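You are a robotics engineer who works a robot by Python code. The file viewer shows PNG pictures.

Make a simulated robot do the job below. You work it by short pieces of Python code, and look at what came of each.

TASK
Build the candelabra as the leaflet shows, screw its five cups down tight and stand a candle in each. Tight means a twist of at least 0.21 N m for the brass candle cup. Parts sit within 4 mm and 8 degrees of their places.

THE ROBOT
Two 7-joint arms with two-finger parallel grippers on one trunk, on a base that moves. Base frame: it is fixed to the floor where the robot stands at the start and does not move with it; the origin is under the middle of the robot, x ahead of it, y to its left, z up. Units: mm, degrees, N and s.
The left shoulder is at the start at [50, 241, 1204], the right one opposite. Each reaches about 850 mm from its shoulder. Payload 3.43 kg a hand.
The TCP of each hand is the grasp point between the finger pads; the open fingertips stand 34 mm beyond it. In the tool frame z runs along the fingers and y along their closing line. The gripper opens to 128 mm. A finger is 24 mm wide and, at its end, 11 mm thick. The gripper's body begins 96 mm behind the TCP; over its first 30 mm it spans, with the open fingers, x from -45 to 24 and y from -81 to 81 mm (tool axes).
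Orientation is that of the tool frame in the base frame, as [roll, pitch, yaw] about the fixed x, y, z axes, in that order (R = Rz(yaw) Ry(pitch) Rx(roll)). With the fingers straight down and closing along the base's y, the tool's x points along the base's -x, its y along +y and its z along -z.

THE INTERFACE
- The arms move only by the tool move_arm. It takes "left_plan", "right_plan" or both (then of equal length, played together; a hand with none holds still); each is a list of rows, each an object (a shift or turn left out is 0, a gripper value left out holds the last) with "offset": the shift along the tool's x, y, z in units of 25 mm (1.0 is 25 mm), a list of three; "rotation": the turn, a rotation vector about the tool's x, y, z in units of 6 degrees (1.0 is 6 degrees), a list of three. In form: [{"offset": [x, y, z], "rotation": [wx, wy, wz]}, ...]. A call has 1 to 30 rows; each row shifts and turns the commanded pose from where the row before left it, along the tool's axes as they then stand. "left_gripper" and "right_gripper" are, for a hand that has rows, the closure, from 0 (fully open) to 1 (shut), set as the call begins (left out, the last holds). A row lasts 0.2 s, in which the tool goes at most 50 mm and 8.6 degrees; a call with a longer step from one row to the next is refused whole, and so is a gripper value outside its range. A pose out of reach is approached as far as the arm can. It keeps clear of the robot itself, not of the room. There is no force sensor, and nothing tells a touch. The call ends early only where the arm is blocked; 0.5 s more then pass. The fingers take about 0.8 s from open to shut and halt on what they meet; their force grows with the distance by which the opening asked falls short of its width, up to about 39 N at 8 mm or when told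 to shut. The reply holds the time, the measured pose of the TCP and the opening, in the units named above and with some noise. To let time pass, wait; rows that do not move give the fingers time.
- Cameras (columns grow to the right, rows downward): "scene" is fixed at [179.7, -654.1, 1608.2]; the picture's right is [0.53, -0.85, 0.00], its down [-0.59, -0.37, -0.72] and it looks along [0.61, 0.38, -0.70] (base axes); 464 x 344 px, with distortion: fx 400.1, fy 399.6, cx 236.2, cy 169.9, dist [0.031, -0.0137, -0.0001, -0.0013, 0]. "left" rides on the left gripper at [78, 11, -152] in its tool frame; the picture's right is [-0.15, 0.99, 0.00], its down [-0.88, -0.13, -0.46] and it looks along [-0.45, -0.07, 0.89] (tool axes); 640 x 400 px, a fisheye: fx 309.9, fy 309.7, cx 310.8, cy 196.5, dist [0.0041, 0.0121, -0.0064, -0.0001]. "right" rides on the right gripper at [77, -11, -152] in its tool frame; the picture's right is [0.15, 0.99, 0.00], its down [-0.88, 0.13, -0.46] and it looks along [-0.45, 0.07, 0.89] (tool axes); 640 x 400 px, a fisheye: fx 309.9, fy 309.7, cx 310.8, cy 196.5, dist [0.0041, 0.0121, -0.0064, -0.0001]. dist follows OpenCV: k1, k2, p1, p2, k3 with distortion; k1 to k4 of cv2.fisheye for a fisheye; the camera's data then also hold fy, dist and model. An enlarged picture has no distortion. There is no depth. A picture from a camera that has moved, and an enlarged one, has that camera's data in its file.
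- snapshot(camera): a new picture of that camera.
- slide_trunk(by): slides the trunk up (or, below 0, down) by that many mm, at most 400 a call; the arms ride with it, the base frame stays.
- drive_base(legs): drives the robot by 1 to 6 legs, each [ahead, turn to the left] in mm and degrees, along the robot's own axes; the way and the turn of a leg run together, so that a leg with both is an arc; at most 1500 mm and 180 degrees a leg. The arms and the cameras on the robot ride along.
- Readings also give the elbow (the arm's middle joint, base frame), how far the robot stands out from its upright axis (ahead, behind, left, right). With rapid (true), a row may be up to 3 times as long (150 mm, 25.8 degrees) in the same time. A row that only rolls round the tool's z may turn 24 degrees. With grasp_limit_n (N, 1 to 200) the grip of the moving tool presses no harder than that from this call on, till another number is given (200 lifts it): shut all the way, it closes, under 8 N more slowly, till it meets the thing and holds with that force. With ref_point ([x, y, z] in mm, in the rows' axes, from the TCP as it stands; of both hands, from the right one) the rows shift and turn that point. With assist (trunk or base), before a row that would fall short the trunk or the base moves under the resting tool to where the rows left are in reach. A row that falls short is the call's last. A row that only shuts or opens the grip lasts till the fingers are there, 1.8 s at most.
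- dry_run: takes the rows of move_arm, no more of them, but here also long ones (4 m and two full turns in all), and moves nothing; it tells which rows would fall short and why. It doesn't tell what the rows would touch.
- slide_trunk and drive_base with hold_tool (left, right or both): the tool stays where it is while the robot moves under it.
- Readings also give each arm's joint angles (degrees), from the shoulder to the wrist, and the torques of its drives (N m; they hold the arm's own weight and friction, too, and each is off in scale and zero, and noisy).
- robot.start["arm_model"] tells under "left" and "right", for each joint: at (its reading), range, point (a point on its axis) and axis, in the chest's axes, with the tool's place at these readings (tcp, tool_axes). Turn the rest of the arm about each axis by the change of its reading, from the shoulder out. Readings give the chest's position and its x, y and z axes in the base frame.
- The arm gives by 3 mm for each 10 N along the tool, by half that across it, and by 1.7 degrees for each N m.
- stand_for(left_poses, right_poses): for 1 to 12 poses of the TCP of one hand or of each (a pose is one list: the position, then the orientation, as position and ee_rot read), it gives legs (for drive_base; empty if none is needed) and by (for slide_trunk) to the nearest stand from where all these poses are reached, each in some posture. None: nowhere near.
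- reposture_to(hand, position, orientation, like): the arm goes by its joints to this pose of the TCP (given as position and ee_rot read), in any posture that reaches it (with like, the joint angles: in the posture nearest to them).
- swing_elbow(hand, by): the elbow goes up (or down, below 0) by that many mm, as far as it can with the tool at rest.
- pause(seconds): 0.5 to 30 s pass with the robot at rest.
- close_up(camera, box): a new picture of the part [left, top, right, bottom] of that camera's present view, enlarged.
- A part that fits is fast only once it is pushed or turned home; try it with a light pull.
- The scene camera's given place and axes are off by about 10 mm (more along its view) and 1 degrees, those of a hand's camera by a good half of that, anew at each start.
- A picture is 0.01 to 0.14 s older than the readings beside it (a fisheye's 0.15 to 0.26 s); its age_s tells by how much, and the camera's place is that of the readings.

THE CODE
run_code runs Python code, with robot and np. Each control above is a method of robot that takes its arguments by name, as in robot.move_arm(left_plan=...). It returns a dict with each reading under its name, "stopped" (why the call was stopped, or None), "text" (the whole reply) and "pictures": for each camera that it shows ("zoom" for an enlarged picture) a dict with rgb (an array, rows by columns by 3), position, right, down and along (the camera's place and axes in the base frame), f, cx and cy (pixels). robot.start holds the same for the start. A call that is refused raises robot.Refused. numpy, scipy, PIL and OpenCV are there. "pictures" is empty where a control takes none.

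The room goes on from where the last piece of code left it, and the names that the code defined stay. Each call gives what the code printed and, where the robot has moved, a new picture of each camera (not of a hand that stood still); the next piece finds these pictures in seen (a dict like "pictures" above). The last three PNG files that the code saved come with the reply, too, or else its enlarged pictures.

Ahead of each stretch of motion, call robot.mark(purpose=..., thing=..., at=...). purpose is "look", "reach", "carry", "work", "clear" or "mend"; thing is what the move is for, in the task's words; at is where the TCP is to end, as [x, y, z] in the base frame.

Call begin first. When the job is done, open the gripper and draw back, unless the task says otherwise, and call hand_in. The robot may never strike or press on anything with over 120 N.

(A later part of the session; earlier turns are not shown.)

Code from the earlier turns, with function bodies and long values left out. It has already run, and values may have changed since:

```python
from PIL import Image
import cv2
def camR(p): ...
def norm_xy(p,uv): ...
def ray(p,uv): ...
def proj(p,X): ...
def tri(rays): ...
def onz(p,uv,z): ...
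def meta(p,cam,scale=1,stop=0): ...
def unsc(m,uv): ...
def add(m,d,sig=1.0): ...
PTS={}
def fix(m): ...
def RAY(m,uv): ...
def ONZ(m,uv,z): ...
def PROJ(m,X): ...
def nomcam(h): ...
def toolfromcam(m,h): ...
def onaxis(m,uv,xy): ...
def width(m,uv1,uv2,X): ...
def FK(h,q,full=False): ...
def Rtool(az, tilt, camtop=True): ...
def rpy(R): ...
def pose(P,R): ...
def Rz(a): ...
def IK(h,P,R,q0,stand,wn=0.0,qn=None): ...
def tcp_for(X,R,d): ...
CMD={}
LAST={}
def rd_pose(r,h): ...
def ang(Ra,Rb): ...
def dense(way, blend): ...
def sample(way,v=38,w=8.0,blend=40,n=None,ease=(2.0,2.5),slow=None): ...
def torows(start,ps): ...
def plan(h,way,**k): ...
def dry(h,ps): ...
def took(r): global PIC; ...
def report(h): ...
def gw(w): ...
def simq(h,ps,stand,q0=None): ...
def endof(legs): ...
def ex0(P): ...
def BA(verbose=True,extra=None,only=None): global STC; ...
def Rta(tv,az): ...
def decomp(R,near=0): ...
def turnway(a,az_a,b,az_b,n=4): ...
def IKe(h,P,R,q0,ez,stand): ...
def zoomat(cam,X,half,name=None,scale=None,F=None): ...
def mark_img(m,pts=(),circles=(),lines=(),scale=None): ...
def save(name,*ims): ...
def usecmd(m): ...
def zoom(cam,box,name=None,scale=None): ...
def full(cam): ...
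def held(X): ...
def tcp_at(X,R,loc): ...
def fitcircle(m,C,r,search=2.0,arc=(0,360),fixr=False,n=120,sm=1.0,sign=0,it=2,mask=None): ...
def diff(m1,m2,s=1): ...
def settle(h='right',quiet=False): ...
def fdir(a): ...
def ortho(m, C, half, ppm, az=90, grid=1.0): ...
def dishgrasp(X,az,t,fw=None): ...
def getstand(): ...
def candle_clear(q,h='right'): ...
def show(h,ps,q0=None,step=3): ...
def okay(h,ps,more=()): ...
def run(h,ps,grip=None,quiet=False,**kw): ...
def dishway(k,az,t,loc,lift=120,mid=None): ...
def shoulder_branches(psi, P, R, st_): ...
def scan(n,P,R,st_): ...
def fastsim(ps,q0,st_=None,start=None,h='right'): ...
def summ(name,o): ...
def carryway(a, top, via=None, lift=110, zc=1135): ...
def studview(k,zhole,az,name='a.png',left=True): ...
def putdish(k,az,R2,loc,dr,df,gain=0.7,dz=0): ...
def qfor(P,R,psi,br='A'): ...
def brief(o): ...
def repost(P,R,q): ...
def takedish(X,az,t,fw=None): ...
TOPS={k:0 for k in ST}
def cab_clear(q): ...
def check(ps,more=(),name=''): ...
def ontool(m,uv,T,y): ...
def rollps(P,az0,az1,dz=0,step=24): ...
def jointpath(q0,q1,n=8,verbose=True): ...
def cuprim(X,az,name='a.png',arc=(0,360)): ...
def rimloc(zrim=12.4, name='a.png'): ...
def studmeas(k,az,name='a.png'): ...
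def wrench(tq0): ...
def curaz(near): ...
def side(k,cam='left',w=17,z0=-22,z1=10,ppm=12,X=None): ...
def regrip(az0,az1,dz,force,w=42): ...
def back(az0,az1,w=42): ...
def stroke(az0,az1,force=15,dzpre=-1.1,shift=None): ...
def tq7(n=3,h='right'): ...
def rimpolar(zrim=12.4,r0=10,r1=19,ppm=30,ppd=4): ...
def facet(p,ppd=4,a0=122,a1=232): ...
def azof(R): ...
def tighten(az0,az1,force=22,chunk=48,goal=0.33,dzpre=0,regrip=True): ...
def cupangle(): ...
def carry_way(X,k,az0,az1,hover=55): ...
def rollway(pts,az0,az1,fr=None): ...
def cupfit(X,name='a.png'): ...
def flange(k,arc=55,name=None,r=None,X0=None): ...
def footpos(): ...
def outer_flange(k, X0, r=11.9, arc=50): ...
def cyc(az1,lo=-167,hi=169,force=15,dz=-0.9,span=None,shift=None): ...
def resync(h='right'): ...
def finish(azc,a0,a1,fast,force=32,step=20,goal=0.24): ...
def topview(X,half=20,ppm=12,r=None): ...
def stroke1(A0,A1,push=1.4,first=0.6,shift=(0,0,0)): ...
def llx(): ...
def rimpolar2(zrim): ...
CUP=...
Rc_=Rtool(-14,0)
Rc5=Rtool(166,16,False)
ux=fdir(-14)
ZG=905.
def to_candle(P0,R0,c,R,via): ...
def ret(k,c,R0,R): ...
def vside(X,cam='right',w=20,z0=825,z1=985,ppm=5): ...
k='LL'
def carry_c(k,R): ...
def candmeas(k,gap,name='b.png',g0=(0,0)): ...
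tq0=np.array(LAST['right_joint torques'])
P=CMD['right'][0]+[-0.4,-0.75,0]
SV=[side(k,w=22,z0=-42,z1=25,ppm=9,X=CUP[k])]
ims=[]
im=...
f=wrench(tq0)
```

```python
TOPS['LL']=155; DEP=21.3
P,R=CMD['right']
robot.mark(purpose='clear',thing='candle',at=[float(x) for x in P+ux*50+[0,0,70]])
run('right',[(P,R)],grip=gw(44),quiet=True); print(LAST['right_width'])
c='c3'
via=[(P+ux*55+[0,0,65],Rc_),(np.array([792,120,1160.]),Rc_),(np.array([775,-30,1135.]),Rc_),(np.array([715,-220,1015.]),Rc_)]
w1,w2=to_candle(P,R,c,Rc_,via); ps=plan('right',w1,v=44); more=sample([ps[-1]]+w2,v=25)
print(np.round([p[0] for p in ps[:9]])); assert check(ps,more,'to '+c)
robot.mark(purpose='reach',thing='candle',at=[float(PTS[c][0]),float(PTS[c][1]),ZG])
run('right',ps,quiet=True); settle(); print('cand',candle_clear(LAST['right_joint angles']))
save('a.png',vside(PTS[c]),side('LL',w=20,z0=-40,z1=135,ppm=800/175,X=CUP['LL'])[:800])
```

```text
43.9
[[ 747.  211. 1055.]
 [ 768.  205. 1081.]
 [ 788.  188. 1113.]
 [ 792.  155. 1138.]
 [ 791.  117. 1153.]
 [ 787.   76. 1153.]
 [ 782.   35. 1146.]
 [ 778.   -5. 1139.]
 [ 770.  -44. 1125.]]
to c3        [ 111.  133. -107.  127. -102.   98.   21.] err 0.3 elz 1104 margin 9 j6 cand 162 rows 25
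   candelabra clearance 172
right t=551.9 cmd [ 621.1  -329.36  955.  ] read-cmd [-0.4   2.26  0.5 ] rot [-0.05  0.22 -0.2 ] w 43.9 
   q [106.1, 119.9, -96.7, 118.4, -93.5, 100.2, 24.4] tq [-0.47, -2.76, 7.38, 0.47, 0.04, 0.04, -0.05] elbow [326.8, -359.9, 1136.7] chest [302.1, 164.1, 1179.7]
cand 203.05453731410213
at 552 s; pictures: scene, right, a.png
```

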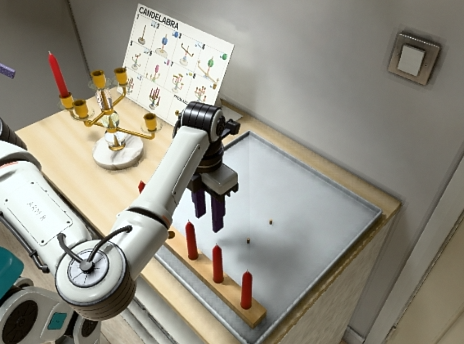

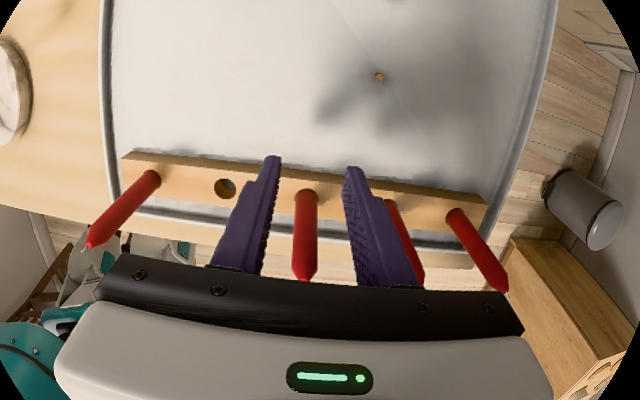

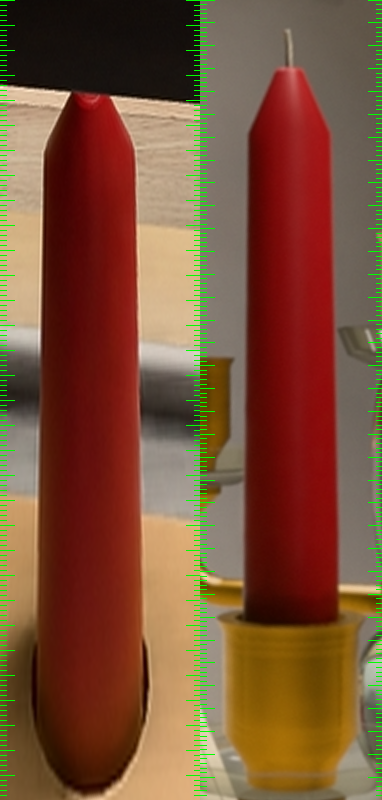

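```python
def pick_and_carry(c,k,off,R):
    X=np.r_[PTS[c][:2]+off,ZG]
    ps=plan('right',[(X+ux*18+[0,0,8],R),(X,R)],v=25); assert check(ps,name='in')
    run('right',ps,quiet=True)
    run('right',[CMD['right']],grip=1,grasp_limit_n=15,quiet=True)
    if LAST['right_width']>22: run('right',[CMD['right']],quiet=True)
    report('right'); assert 18<LAST['right_width']<22
    w,more=carry_c(k,R); ps=plan('right',w,v=42); assert check(ps,more,'carry')
    robot.mark(purpose='carry',thing='candle',at=[float(x) for x in CUP[k]+[0,0,57]])
    run('right',ps,quiet=True); settle()
    save('a.png',side(k,w=30,z0=-15,z1=65,ppm=9,X=CUP[k]))
LC=78.; k='SF'
pick_and_carry(c,k,[-0.3,-1.6],Rc_)
d=candmeas(k,21)
```

```text
in           [ 104.  132. -104.  127.  -99.   93.   22.] err 0.1 elz 1129 margin 15 j2 cand 164 rows 6
   candelabra clearance 335
right t=555.2 cmd [ 567.43 -317.65  905.  ] read-cmd [-1.23  2.15 -2.  ] rot [-0.05  0.22 -0.2 ] w 19.9 
   q [103.0, 131.4, -103.6, 127.0, -99.0, 92.3, 22.3] tq [-2.5, -1.17, 6.93, 0.96, -0.01, 0.03, -0.06] elbow [267.7, -338.3, 1132.1] chest [301.3, 164.4, 1179.0]
carry        [107.  31. -86.  79. -78. 105.  75.] err 0.2 elz 1260 margin 3 j6 cand 176 rows 20
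   candelabra clearance 236
right t=559.7 cmd [ 840.8   94.7 1149. ] read-cmd [ 1.2  1.4 -2.3] rot [ 0.02  0.1  -0.3 ] w 19.9 
   q [117.4, 28.8, -96.3, 73.7, -68.6, 103.4, 72.0] tq [12.85, -0.33, 7.1, -1.87, -0.01, 0.07, -0.11] elbow [670.5, -139.5, 1305.2] chest [301.3, 164.4, 1179.5]
bore [ 839.75   93.32 1053.3 ] (0.13, 0.69) lip r 16.38 foot [ 841.66   94.78 1076.3 ] (0.027, 1.0) held [ 0.82 -0.28 72.7 ]  cup-foot [-1.9  -1.46]
at 560 s; pictures: scene, right, a.png, b.png
```

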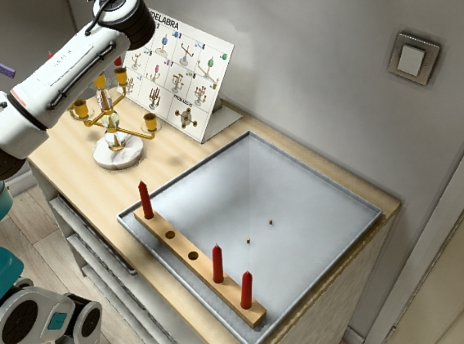

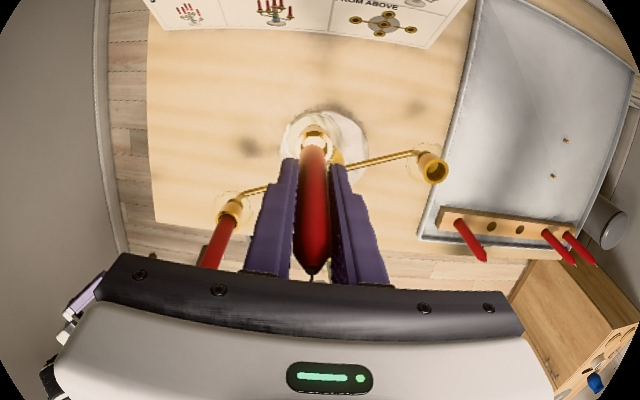

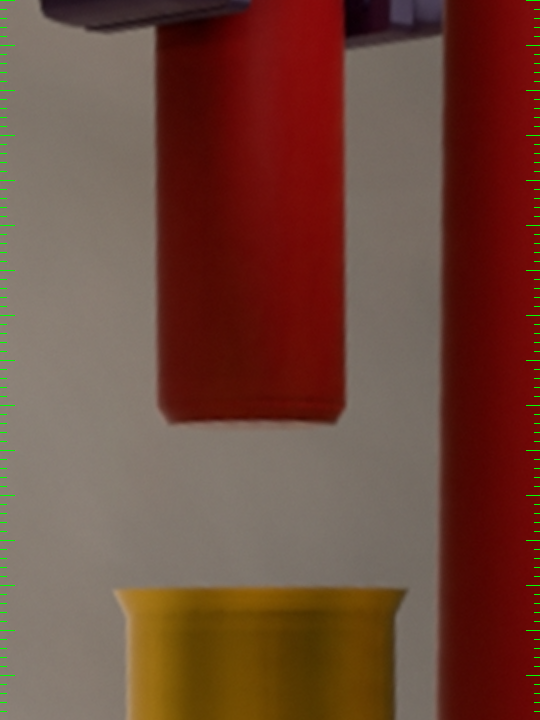

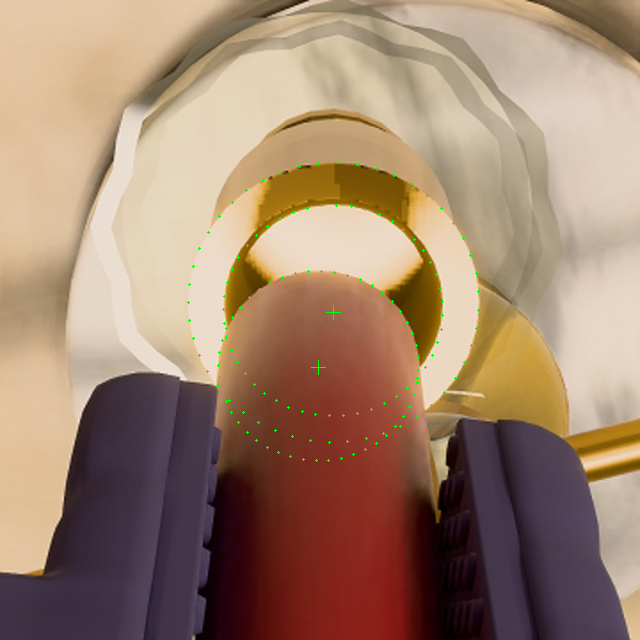

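```python
def lower(k,corr,gap,R,extra=1.1):
    global tq0
    tq0=np.array(LAST['right_joint torques']); P=CMD['right'][0]+np.r_[corr,0]; D=gap+DEP+extra
    zs=[gap*0.45,gap-1,gap+6,gap+13,D-3.5,D]
    run('right',[(P-[0,0,z],R) for z in zs],quiet=True); settle(); f=wrench(tq0); print('force',f)
    save('a.png',side(k,w=22,z0=-42,z1=35,ppm=9,X=CUP[k])); return f
f=lower(k,[-0.4,-1.1],18.6,Rc_)
```

```text
right t=561.8 cmd [ 840.4   93.6 1108. ] read-cmd [ 0.5 -0.4 -0.9] rot [ 0.02  0.1  -0.3 ] w 19.9 
   q [114.1, 31.2, -97.4, 78.7, -70.7, 99.1, 73.6] tq [13.02, 0.17, 7.34, -1.71, -0.03, 0.04, -0.08] elbow [673.9, -150.7, 1288.4] chest [301.3, 164.4, 1179.5]
force [-0.08 -0.03 -0.49]
at 562 s; pictures: scene, right, a.png
```

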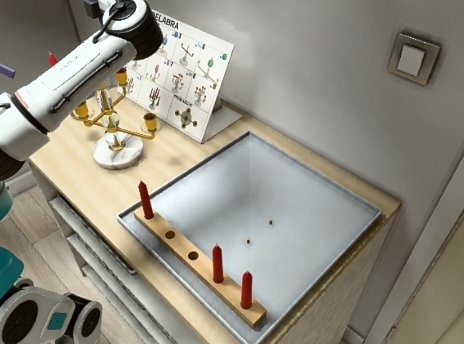

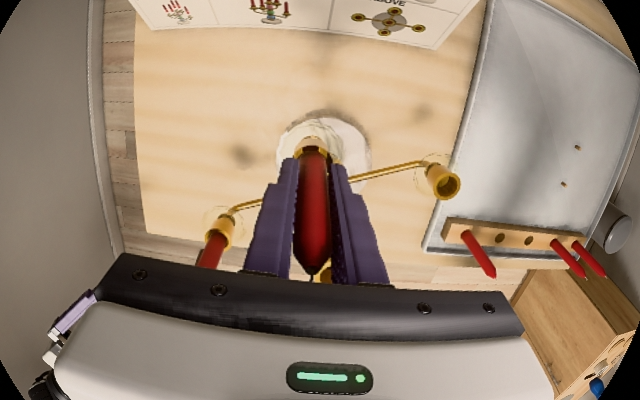

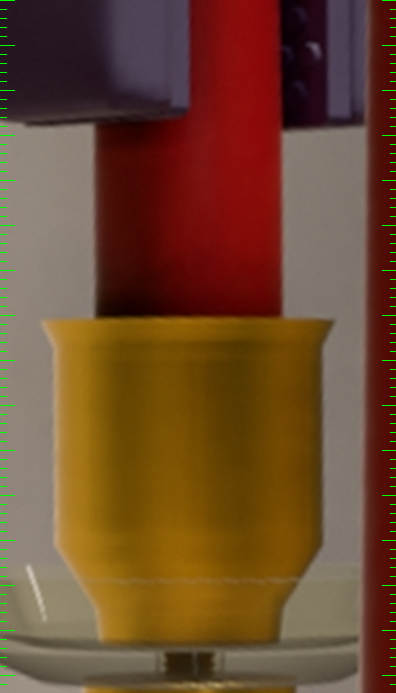

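```python
P,R=CMD['right']; run('right',[(P-[0,0,1.4],R)],quiet=True); settle(); print('force',wrench(tq0))
```

```text
right t=562.5 cmd [ 840.4   93.6 1106.6] read-cmd [ 0.4 -0.4  0.4] rot [ 0.  -0.  -0.3] w 19.9 
   q [114.1, 31.2, -97.4, 78.8, -70.8, 99.1, 73.6] tq [11.9, 0.13, 6.57, -1.36, 0.07, 0.04, -0.08] elbow [673.9, -150.7, 1288.4] chest [301.1, 164.5, 1179.5]
force [ 0.27 -0.2   2.12]
at 563 s; pictures: scene
```

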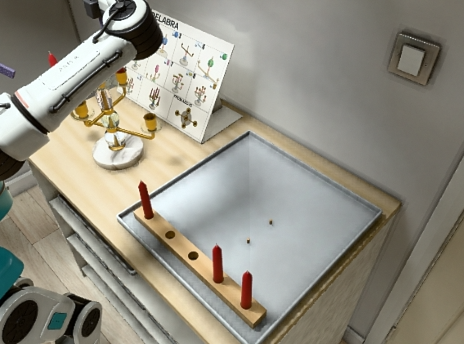

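```python
TOPS['SF']=155
P,R=CMD['right']
robot.mark(purpose='clear',thing='candle',at=[float(x) for x in P+ux*55+[0,0,20]])
run('right',[(P,R)],grip=gw(44),quiet=True); print(LAST['right_width'])
c='c2'
via=[(P+ux*56+[0,0,18],Rc_),(np.array([880,-25,1115.]),Rc_),(np.array([735,-280,1010.]),Rc_)]
w1,w2=to_candle(P,R,c,Rc_,via); ps=plan('right',w1,v=44); more=sample([ps[-1]]+w2,v=25)
print(np.round([p[0] for p in ps[:7]])); assert check(ps,more,'to '+c)
robot.mark(purpose='reach',thing='candle',at=[float(PTS[c][0]),float(PTS[c][1]),ZG])
run('right',ps,quiet=True); settle(); print('cand',candle_clear(LAST['right_joint angles']))
save('a.png',vside(PTS[c]),side('SF',w=20,z0=-40,z1=135,ppm=800/175,X=CUP['SF'])[:800])
```

```text
43.8
[[ 853.   91. 1111.]
 [ 882.   79. 1120.]
 [ 889.   40. 1121.]
 [ 883.   -0. 1117.]
 [ 871.  -38. 1108.]
 [ 853.  -73. 1095.]
 [ 834. -106. 1082.]]
to c2        [ 113.  136. -103.  114. -103.  100.    4.] err 0.2 elz 1094 margin 8 j6 cand 162 rows 24
   candelabra clearance 165
right t=568.1 cmd [ 601.83 -408.02  955.  ] read-cmd [-0.13  0.62 -3.4 ] rot [ 0.  -0.  -0.3] w 43.8 
   q [100.4, 123.0, -92.1, 105.4, -93.7, 98.0, 8.1] tq [-1.44, -1.95, 7.84, 0.53, 0.01, 0.04, -0.06] elbow [307.6, -357.5, 1146.7] chest [302.0, 165.0, 1176.7]
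cand 202.8285281765659
at 568 s; pictures: scene, right, a.png
```

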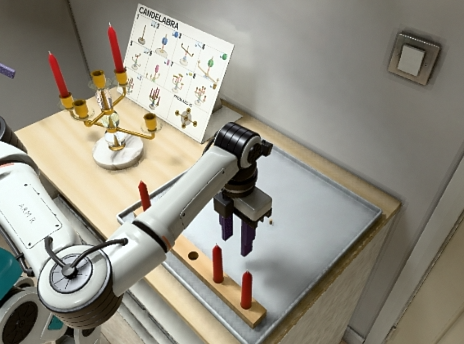

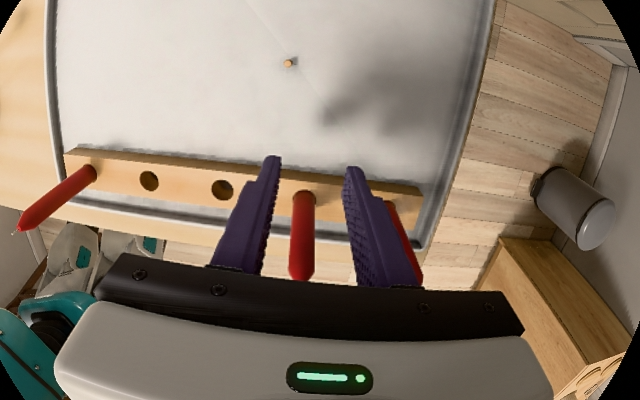

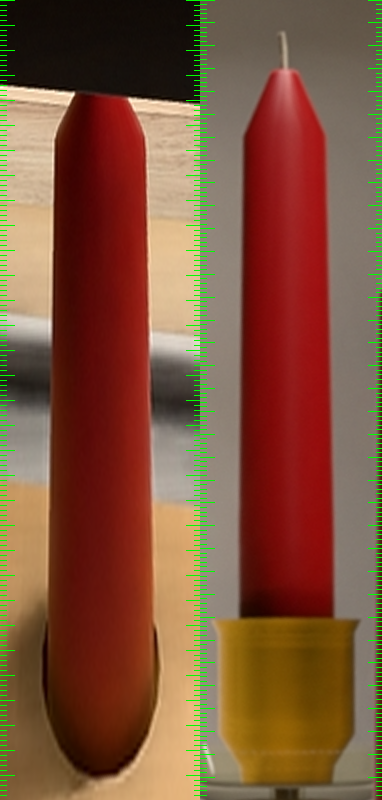

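```python
CMD['right']=(CMD['right'][0]+[0,0,-3.],CMD['right'][1])
k='SN'
pick_and_carry(c,k,[0.,0.1],Rc_)
d=candmeas(k,20)
```

```text
in           [100. 134. -99. 114. -97.  91.   6.] err 0.1 elz 1138 margin 13 j2 cand 164 rows 6
   candelabra clearance 334
right t=571.3 cmd [ 548.46 -394.61  905.  ] read-cmd [-0.56  0.11  1.4 ] rot [ 0.  -0.  -0.3] w 19.7 
   q [99.5, 133.7, -100.0, 113.7, -97.2, 89.8, 6.3] tq [-3.45, -0.97, 7.6, 0.81, 0.02, 0.03, -0.08] elbow [251.7, -332.4, 1147.0] chest [301.0, 165.4, 1182.2]
carry        [107.  44. -78. 118. -67. 105. 104.] err 0.2 elz 1256 margin 1 j6 cand 176 rows 20
   candelabra clearance 230
right t=575.8 cmd [ 677.9   75.3 1149. ] read-cmd [0.  2.2 3.5] rot [ 0.  -0.  -0.3] w 19.7 
   q [122.7, 42.6, -87.7, 112.3, -57.9, 102.6, 99.6] tq [8.86, -0.12, 6.65, -2.74, -0.01, 0.1, -0.09] elbow [636.1, -211.2, 1314.9] chest [301.9, 164.3, 1182.1]
bore [ 677.65   73.53 1047.5 ] (0.129, 0.66) lip r 16.4 foot [ 676.62   75.61 1069.5 ] (0.049, 0.94) held [-1.31  0.01 79.5 ]  cup-foot [ 1.03 -2.08]
at 576 s; pictures: scene, right, a.png, b.png
```

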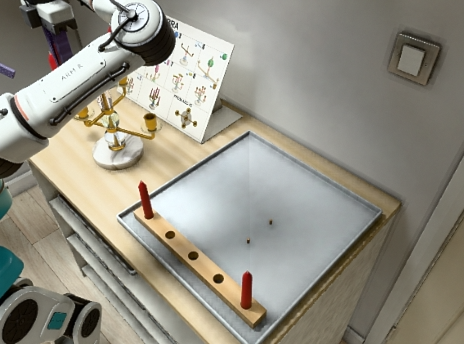

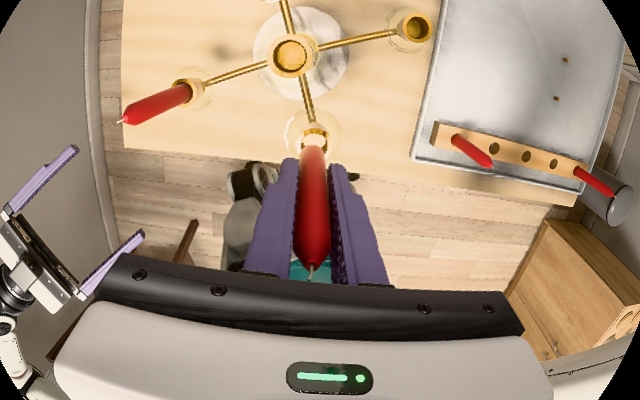

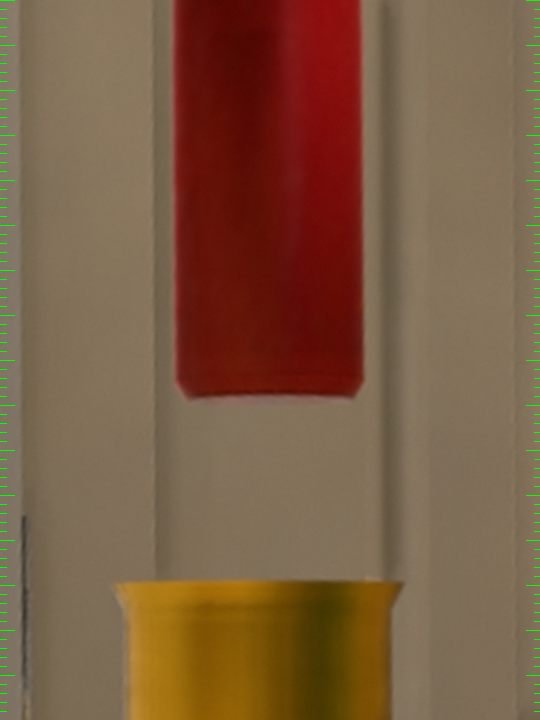

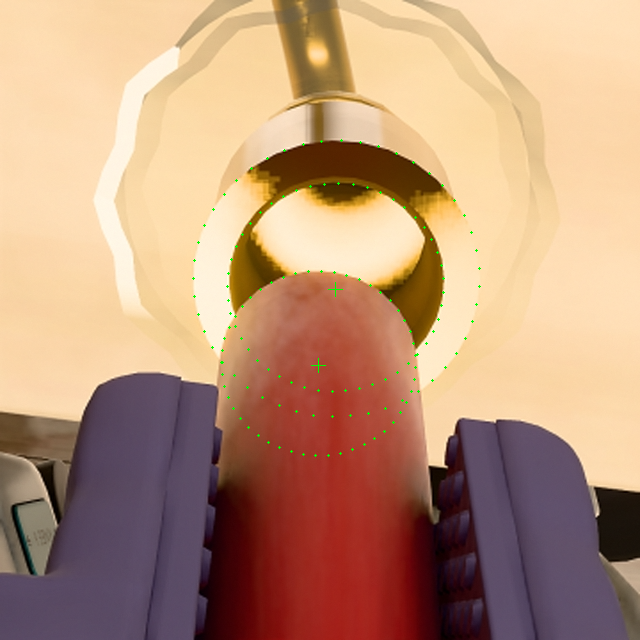

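```python
f=lower(k,[1.3,-1.85],20.4,Rc_,extra=2.1)
```

```text
right t=577.8 cmd [ 679.2    73.45 1105.2 ] read-cmd [-0.3   0.05  5.3 ] rot [ 0.17 -0.15 -0.1 ] w 19.7 
   q [118.3, 45.0, -89.7, 117.2, -62.7, 98.3, 100.1] tq [7.04, -0.82, 4.79, -1.69, -0.21, -0.08, -0.08] elbow [641.3, -219.6, 1291.4] chest [301.0, 165.6, 1181.2]
force [-0.79 -0.76  7.56]
at 578 s; pictures: scene, right, a.png
```

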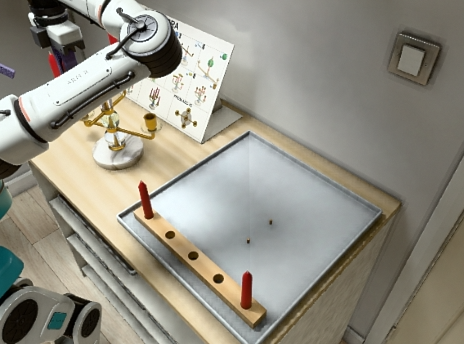

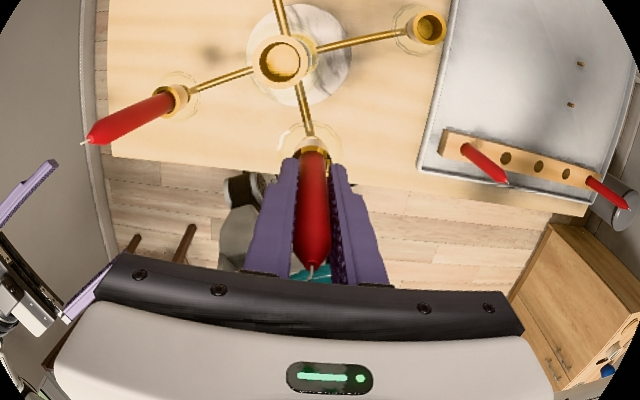

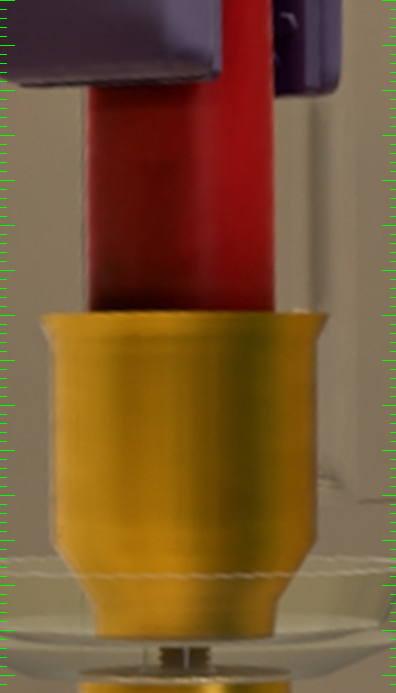

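```python
TOPS['SN']=155
P,R=CMD['right']
robot.mark(purpose='clear',thing='candle',at=[float(x) for x in P+ux*50+[0,0,45]])
run('right',[(P,R)],grip=gw(44),quiet=True); print(LAST['right_width']); report('right'); resync(); P,R=CMD['right']
c='c1'
via=[(P+ux*52+[0,0,50],Rc_),(np.array([728,-45,1130.]),Rc_),(np.array([695,-290,1010.]),Rc_)]
w1,w2=to_candle(P,R,c,Rc_,via); ps=plan('right',w1,v=44); more=sample([ps[-1]]+w2,v=25)
print(np.round([p[0] for p in ps[:7]])); assert check(ps,more,'to '+c)
robot.mark(purpose='reach',thing='candle',at=[float(PTS[c][0]),float(PTS[c][1]),ZG])
run('right',ps,quiet=True); settle(); print('cand',candle_clear(LAST['right_joint angles']))
save('a.png',vside(PTS[c]),side('SN',w=20,z0=-40,z1=135,ppm=800/175,X=CUP['SN'])[:800])
```

```text
43.5
right t=578.6 cmd [ 679.2    73.45 1105.2 ] read-cmd [ 2.   -0.85  2.8 ] rot [ 0.17 -0.15 -0.1 ] w 43.5 
   q [118.1, 45.1, -89.9, 117.6, -63.0, 98.0, 100.3] tq [9.41, -0.02, 6.89, -2.18, 0.02, -0.01, -0.07] elbow [642.3, -222.3, 1290.2] chest [301.3, 165.6, 1181.0]
resync [1.15 0.05 2.15]
[[ 690.   71. 1117.]
 [ 714.   64. 1140.]
 [ 730.   29. 1149.]
 [ 729.  -11. 1139.]
 [ 726.  -51. 1126.]
 [ 722.  -89. 1108.]
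 [ 717. -127. 1090.]]
to c1        [ 110.  133.  -99.   97. -103.   97.  -10.] err 0.2 elz 1110 margin 5 j6 cand 163 rows 24
   candelabra clearance 169
right t=583.3 cmd [ 582.51 -486.88  955.  ] read-cmd [-1.51  0.38  0.2 ] rot [-0.1   0.02 -0.2 ] w 43.5 
   q [96.7, 122.0, -89.9, 89.2, -93.8, 95.8, -7.2] tq [-2.01, -1.15, 8.01, 0.61, 0.01, 0.03, -0.09] elbow [309.9, -357.0, 1162.9] chest [301.1, 165.6, 1180.5]
cand 209.59866690979953
at 583 s; pictures: scene, right, a.png
```

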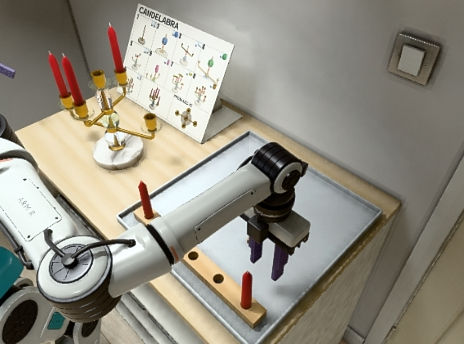

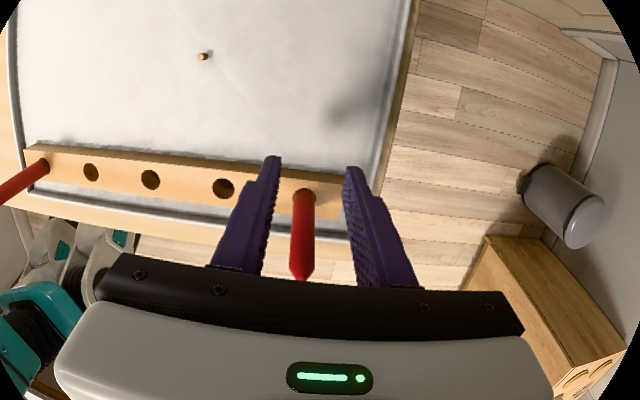

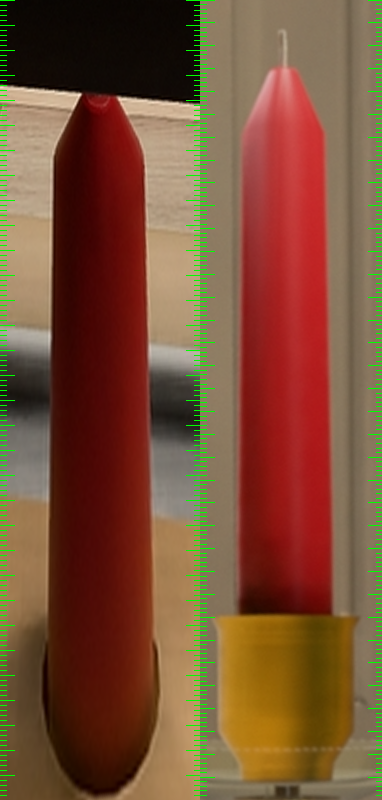

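```python
k='C'; LC=79
pick_and_carry(c,k,[0.6,0.],Rc_)
d=candmeas(k,20)
```

```text
in           [ 98. 132. -98.  97. -95.  88.  -9.] err 0.1 elz 1151 margin 15 j2 cand 164 rows 6
   candelabra clearance 311
right t=586.6 cmd [ 529.75 -473.58  905.  ] read-cmd [-0.95  0.18  1.6 ] rot [-0.12 -0.07 -0.1 ] w 19.8 
   q [97.7, 132.3, -98.0, 97.3, -95.6, 88.4, -8.8] tq [-4.09, -0.81, 7.96, 0.62, 0.02, 0.04, -0.07] elbow [260.7, -336.8, 1153.9] chest [300.7, 164.7, 1181.8]
carry        [115.  38. -87.  96. -68. 105.  88.] err 0.3 elz 1291 margin 1 j6 cand 176 rows 23
   candelabra clearance 193
right t=591.7 cmd [ 759.5   84.7 1187.5] read-cmd [0.8 0.5 0.3] rot [-0.12 -0.07 -0.1 ] w 19.8 
   q [128.6, 35.0, -99.3, 90.4, -58.3, 103.0, 82.2] tq [10.7, 0.07, 6.81, -2.6, -0.02, 0.09, -0.09] elbow [638.7, -174.4, 1344.0] chest [300.6, 165.1, 1183.8]
bore [ 758.01   84.92 1088.2 ] (0.127, 0.69) lip r 16.38 foot [ 759.62   85.06 1110.2 ] (0.03, 0.97) held [ 0.03 -0.38 77.3 ]  cup-foot [-1.6  -0.14]
at 592 s; pictures: scene, right, a.png, b.png
```

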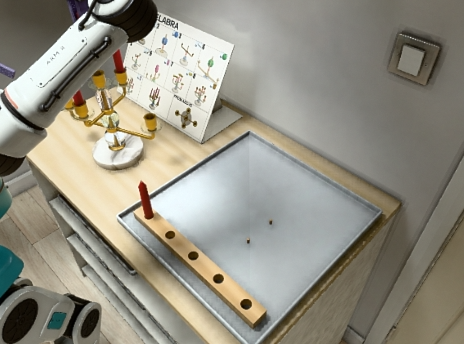

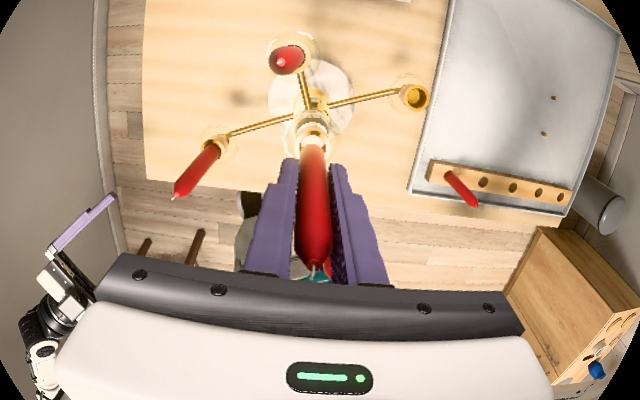

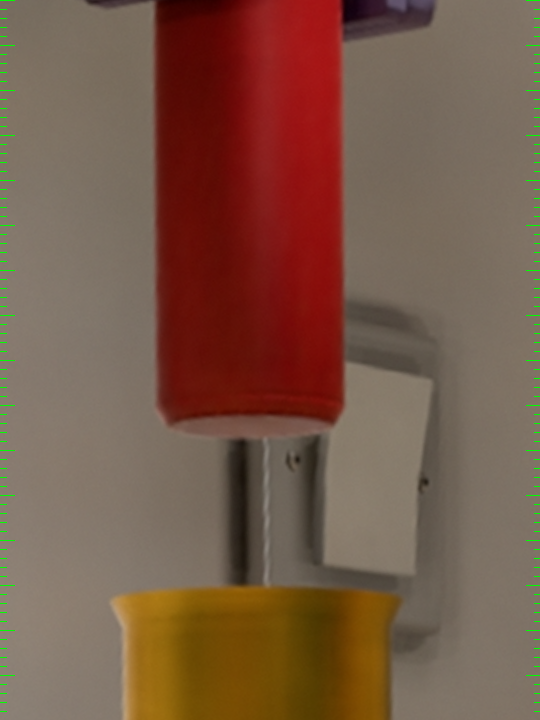

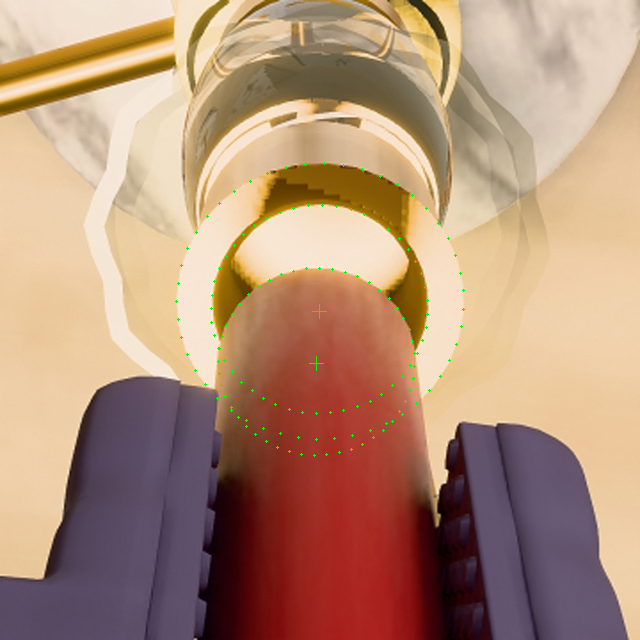

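```python
f=lower(k,[-0.55,-0.25],19.2,Rc_,extra=1.4)
```

```text
right t=593.7 cmd [ 758.95   84.45 1145.6 ] read-cmd [ 0.85  0.45 -0.5 ] rot [-0.12 -0.07 -0.1 ] w 19.8 
   q [125.3, 37.3, -100.6, 96.3, -61.1, 98.3, 84.2] tq [10.78, -0.44, 7.07, -2.6, 0.0, 0.07, -0.1] elbow [642.6, -185.1, 1330.3] chest [300.6, 165.1, 1183.8]
force [ 0.1  -0.2  -0.47]
at 594 s; pictures: scene, right, a.png
```

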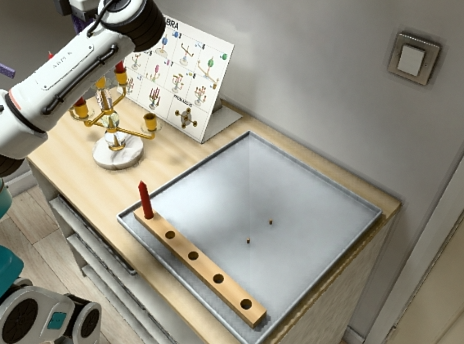

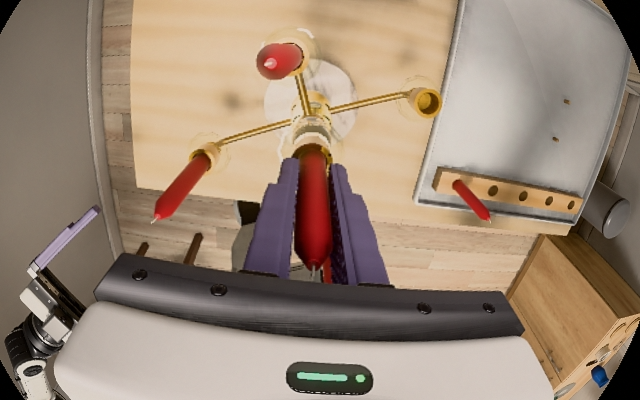

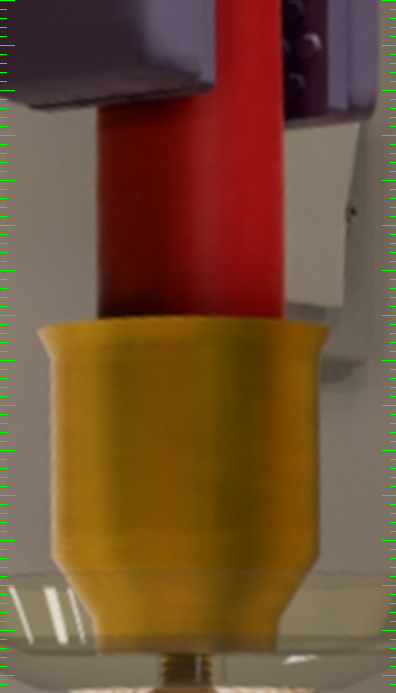

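```python
P,R=CMD['right']; run('right',[(P-[0,0,1.3],R)],quiet=True); settle(quiet=True); f=wrench(tq0); print('force',f)
assert f[2]>0.8
TOPS['C']=155; P,R=CMD['right']; c='c5'
via=[(P+ux*40+[0,0,62],Rc_),(np.array([786,-40,1190.]),Rc_),(np.array([745,-150,1060.]),Rtool(166,12,False))]
w1,w2=to_candle(P,R,c,Rc5,via); ps=plan('right',w1,v=42,blend=22); more=sample([ps[-1]]+w2,v=25)
print(np.round([p[0] for p in ps[:7]]),np.round([Rc_.T@(p[0]-P) for p in ps[:7]])); print(check(ps,more,'to '+c))
```

```text
force [ 0.24 -0.37  2.08]
[[ 766.   83. 1155.]
 [ 783.   78. 1183.]
 [ 796.   53. 1203.]
 [ 791.   13. 1197.]
 [ 787.  -27. 1191.]
 [ 779.  -59. 1168.]
 [ 769.  -84. 1138.]] [[  7.   0. -11.]
 [ 25.   0. -39.]
 [ 43.  22. -59.]
 [ 49.  62. -53.]
 [ 54. 102. -47.]
 [ 54. 134. -24.]
 [ 51. 161.   7.]]
to c5        [ 110.   97. -120.  129.  -85.   92.   58.] err 0.3 elz 1166 margin 5 j6 cand 166 rows 20
   candelabra clearance 171
True
at 594 s; pictures: scene
```

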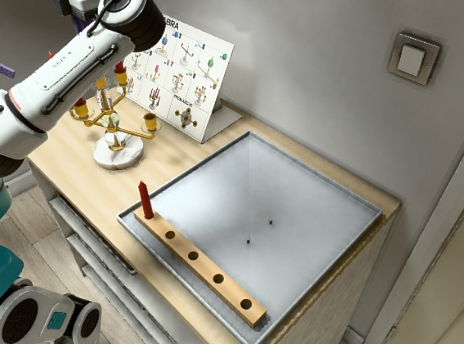

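```python
robot.mark(purpose='clear',thing='candle',at=[float(x) for x in P+ux*40+[0,0,62]])
run('right',[(P,R)],grip=gw(44),quiet=True); print(LAST['right_width'])
robot.mark(purpose='reach',thing='candle',at=[float(PTS[c][0]),float(PTS[c][1]),ZG])
run('right',ps,quiet=True); settle(); print('cand',candle_clear(LAST['right_joint angles']))
save('a.png',vside(PTS[c]),side('C',w=20,z0=-40,z1=135,ppm=800/175,X=CUP['C'])[:800])
```

```text
44.0
right t=599.0 cmd [ 659.93 -171.71  955.  ] read-cmd [-1.73  2.41  0.1 ] rot [ 0.   0.  -0.1] w 44.0 
   q [117.6, 90.9, -117.5, 118.8, -77.3, 99.7, 54.8] tq [4.64, -4.22, 7.19, 0.12, 0.29, 0.23, -0.08] elbow [475.8, -363.5, 1179.7] chest [300.6, 165.1, 1183.9]
cand 206.05168010384872
at 599 s; pictures: scene, right, a.png
```

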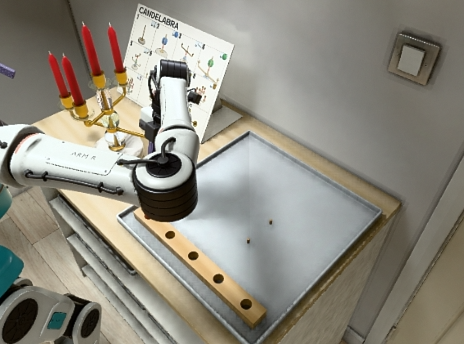

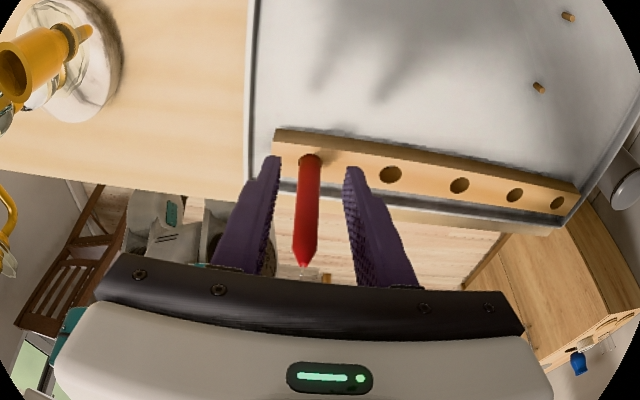

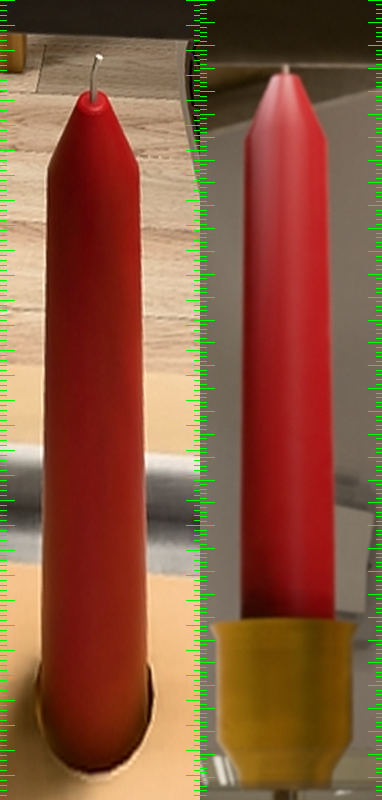

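```python
k='LR'; LC=79
def carry_c(k,R):
    X=CMD['right'][0]; Hh=CUP[k]+[0,0,LC+20]
    return [(X+[0,0,58],R),(np.array([690,-135,1025.]),R),(np.array([762,-68,1096.]),R),(Hh,R)],[(Hh-[0,0,20],R),(Hh-[0,0,44],R)]
pick_and_carry(c,k,[0.9,-1.5],Rc5)
locB=Rc5.T@np.array([0,0,-77.])
d=candmeas(k,20)
```

```text
in           [ 113.   98. -122.  129.  -85.   93.   58.] err 0.1 elz 1164 margin 15 j4 cand 165 rows 6
   candelabra clearance 221
right t=602.4 cmd [ 607.46 -159.91  905.  ] read-cmd [ 0.24 -0.49  2.2 ] rot [ 0.   0.  -0.1] w 20.0 
   q [111.3, 97.9, -120.6, 129.1, -84.7, 93.0, 57.8] tq [2.97, -2.83, 6.59, 0.79, 0.27, 0.19, -0.08] elbow [441.6, -368.5, 1163.6] chest [300.6, 165.1, 1183.9]
carry        [ 115.   55. -109.   92.  -62.   99.   62.] err 0.3 elz 1259 margin 8 j6 cand 174 rows 12
   candelabra clearance 176
right t=605.4 cmd [ 780.   -43.8 1090. ] read-cmd [ 0.6 -0.3  0.3] rot [ 0.   0.  -0.1] w 20.0 
   q [119.1, 53.3, -107.3, 88.5, -59.0, 104.8, 61.9] tq [10.96, -1.89, 7.58, -1.45, 0.32, 0.21, -0.08] elbow [622.1, -258.6, 1276.6] chest [300.6, 165.1, 1184.1]
bore [778.52 -43.2  990.7 ] (0.063, 0.88) lip r 16.42 foot [ 779.69  -43.4  1012.7 ] (0.028, 0.99) held [20.93 -0.31 74.41]  cup-foot [-1.17  0.2 ]
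at 605 s; pictures: scene, right, a.png, b.png
```

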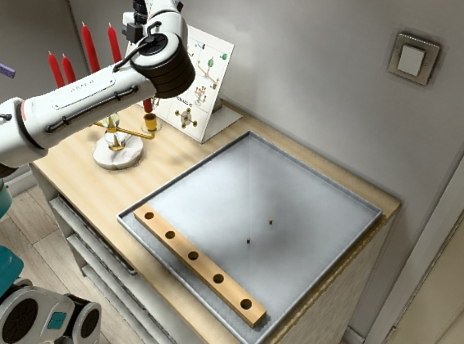

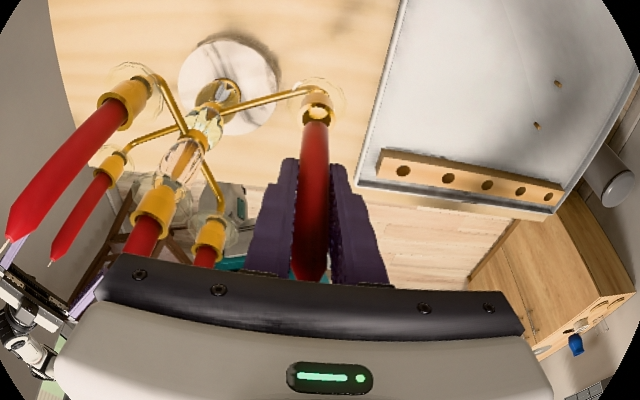

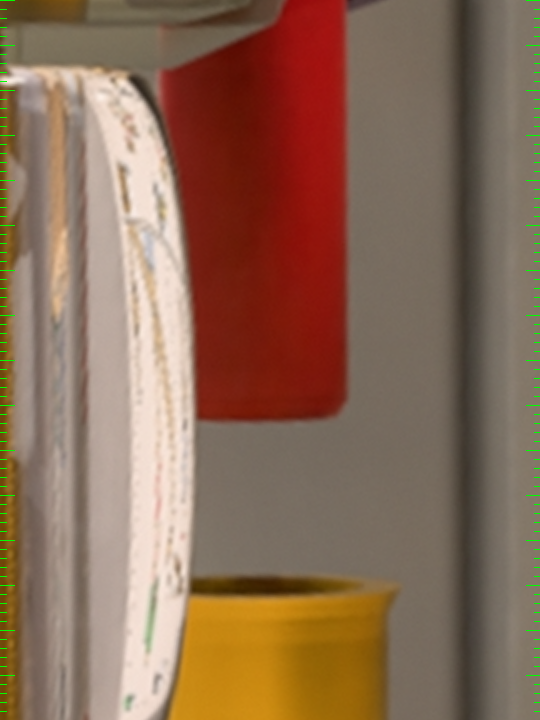

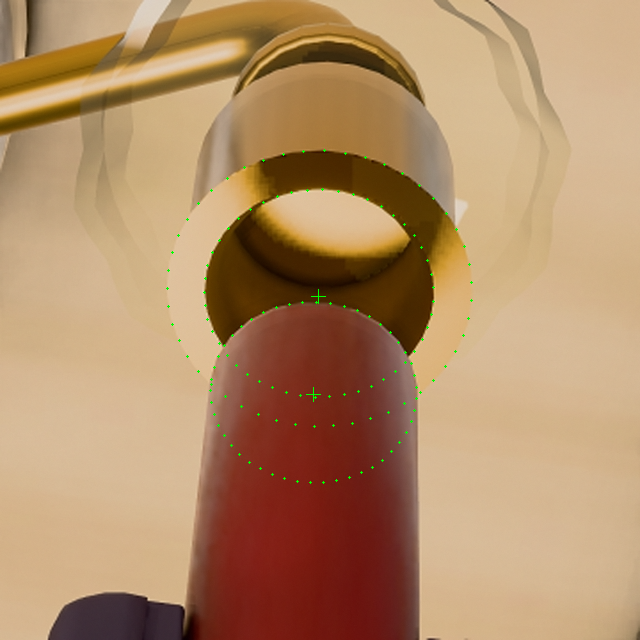

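```python
f=lower(k,[-0.3,0.0],19.0,Rc5,extra=1.9)
```

```text
right t=607.2 cmd [ 779.7  -43.8 1047.8] read-cmd [ 1.  -0.4  2. ] rot [-0.12 -0.07 -0.17] w 20.0 
   q [117.0, 54.6, -110.7, 91.7, -60.8, 99.1, 61.6] tq [8.86, -2.64, 6.67, -0.21, 0.91, 0.34, -0.08] elbow [620.6, -261.8, 1261.7] chest [301.8, 165.2, 1182.1]
force [ 3.36 -1.67  3.77]
at 607 s; pictures: scene, right, a.png
```

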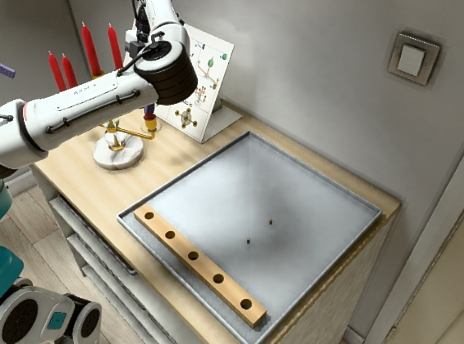

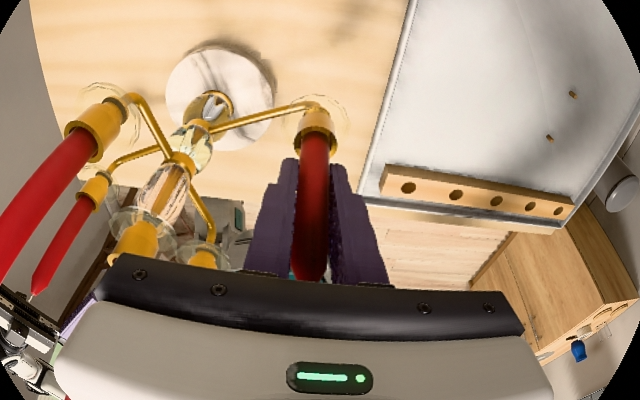

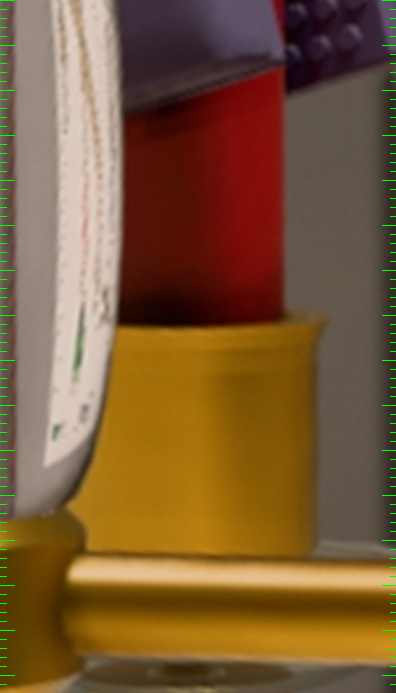

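```python
TOPS['LR']=155; P,R=CMD['right']; END=np.array([720,-380,1060.])
ps=plan('right',[(P+ux*58+[0,0,35],Rc5),(np.array([815,-170,1085.]),Rc5),(END,Rc5)],v=42,blend=25)
print(np.round([R.T@(p[0]-P) for p in ps[:5]])); assert check(ps,name='away')
robot.mark(purpose='clear',thing='candle',at=[float(x) for x in END])
run('right',[(P,R)],grip=gw(44),quiet=True); print(LAST['right_width'])
run('right',ps[:4]+ps[4:],quiet=True); settle()
m=zoomat('scene',[759,85,1020],240,'a.png')
m=zoomat('left',[759,85,1020],230,'b.png')
im=Image.open('b.png').rotate(180); im.save('b.png')
save('c.png',*[side(k_,'left' if k_!='LR' else 'scene',w=24,z0=-50,z1=135,ppm=4,X=CUP[k_]) for k_ in CUP],*[side(k_,'scene',w=24,z0=-50,z1=135,ppm=4,X=CUP[k_]) for k_ in ('LL','SF','SN','C')])
```

```text
[[  9.   0. -10.]
 [ 31.   0. -34.]
 [ 48.  27. -51.]
 [ 50.  68. -52.]
 [ 51. 108. -53.]]
away         [ 149.   80. -143.   66.  -81.  114.    9.] err 21.7 elz 1231 margin 1 j6 cand 259 rows 12
   candelabra clearance 169
DRY right hand would fall short: row 11, 12 (row 11: joint 3, 6 at its end (1 is at the shoulder); short by 27.0 mm and 0.0 degrees; another posture of the arm reaches the last pose; with assist the robot looks for a place from which the rows are in reach)
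Traceback (most recent call last):
  File "code199", line 3, in <module>
    print(np.round([R.T@(p[0]-P) for p in ps[:5]])); assert check(ps,name='away')
                                                            ~~~~~^^^^^^^^^^^^^^^^
AssertionError
at 607 s; pictures: scene
```

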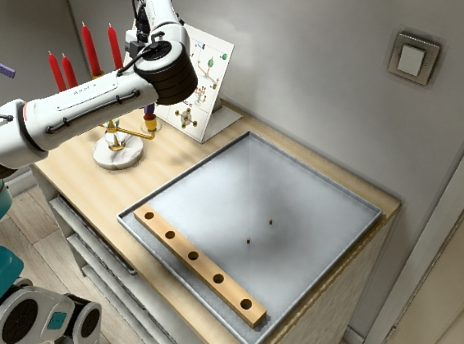

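```python
END=np.array([745,-300,1000.])
ps=plan('right',[(P+ux*58+[0,0,35],Rc5),(np.array([815,-160,1070.]),Rtool(166,11,False)),(END,Rc_)],v=42,blend=25)
print(np.round([R.T@(p[0]-P) for p in ps[:5]])); assert check(ps,name='away')
robot.mark(purpose='clear',thing='candle',at=[float(x) for x in END])
run('right',[(P,R)],grip=gw(44),quiet=True); print(LAST['right_width'])
run('right',ps,quiet=True); settle()
m=zoomat('scene',[759,85,1020],240,'a.png')
m=zoomat('left',[759,85,1020],230,'b.png')
from PIL import Image
im=Image.open('b.png').rotate(180); im.save('b.png')
save('c.png',*[side(k_,'left' if k_!='LR' else 'scene',w=24,z0=-50,z1=135,ppm=4,X=CUP[k_]) for k_ in CUP],*[side(k_,'scene',w=24,z0=-50,z1=135,ppm=4,X=CUP[k_]) for k_ in ('LL','SF','SN','C')])
```

```text
[[  8.   0.  -9.]
 [ 29.  -0. -31.]
 [ 48.  21. -47.]
 [ 50.  58. -43.]
 [ 53.  94. -39.]]
away         [ 125.   95. -113.  100.  -91.  103.   31.] err 0.2 elz 1170 margin 9 j6 cand 212 rows 11
   candelabra clearance 168
43.9
right t=611.2 cmd [ 745. -300. 1000.] read-cmd [ 0.3 -0.1  0.3] rot [ 0.29  0.34 -0.2 ] w 43.9 
   q [121.7, 94.6, -109.9, 99.2, -90.3, 102.2, 30.8] tq [4.46, -6.06, 7.83, 0.25, 0.02, 0.06, -0.06] elbow [457.5, -366.9, 1170.8] chest [301.9, 166.7, 1184.3]
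at 611 s; pictures: scene, right, a.png, b.png, c.png
```

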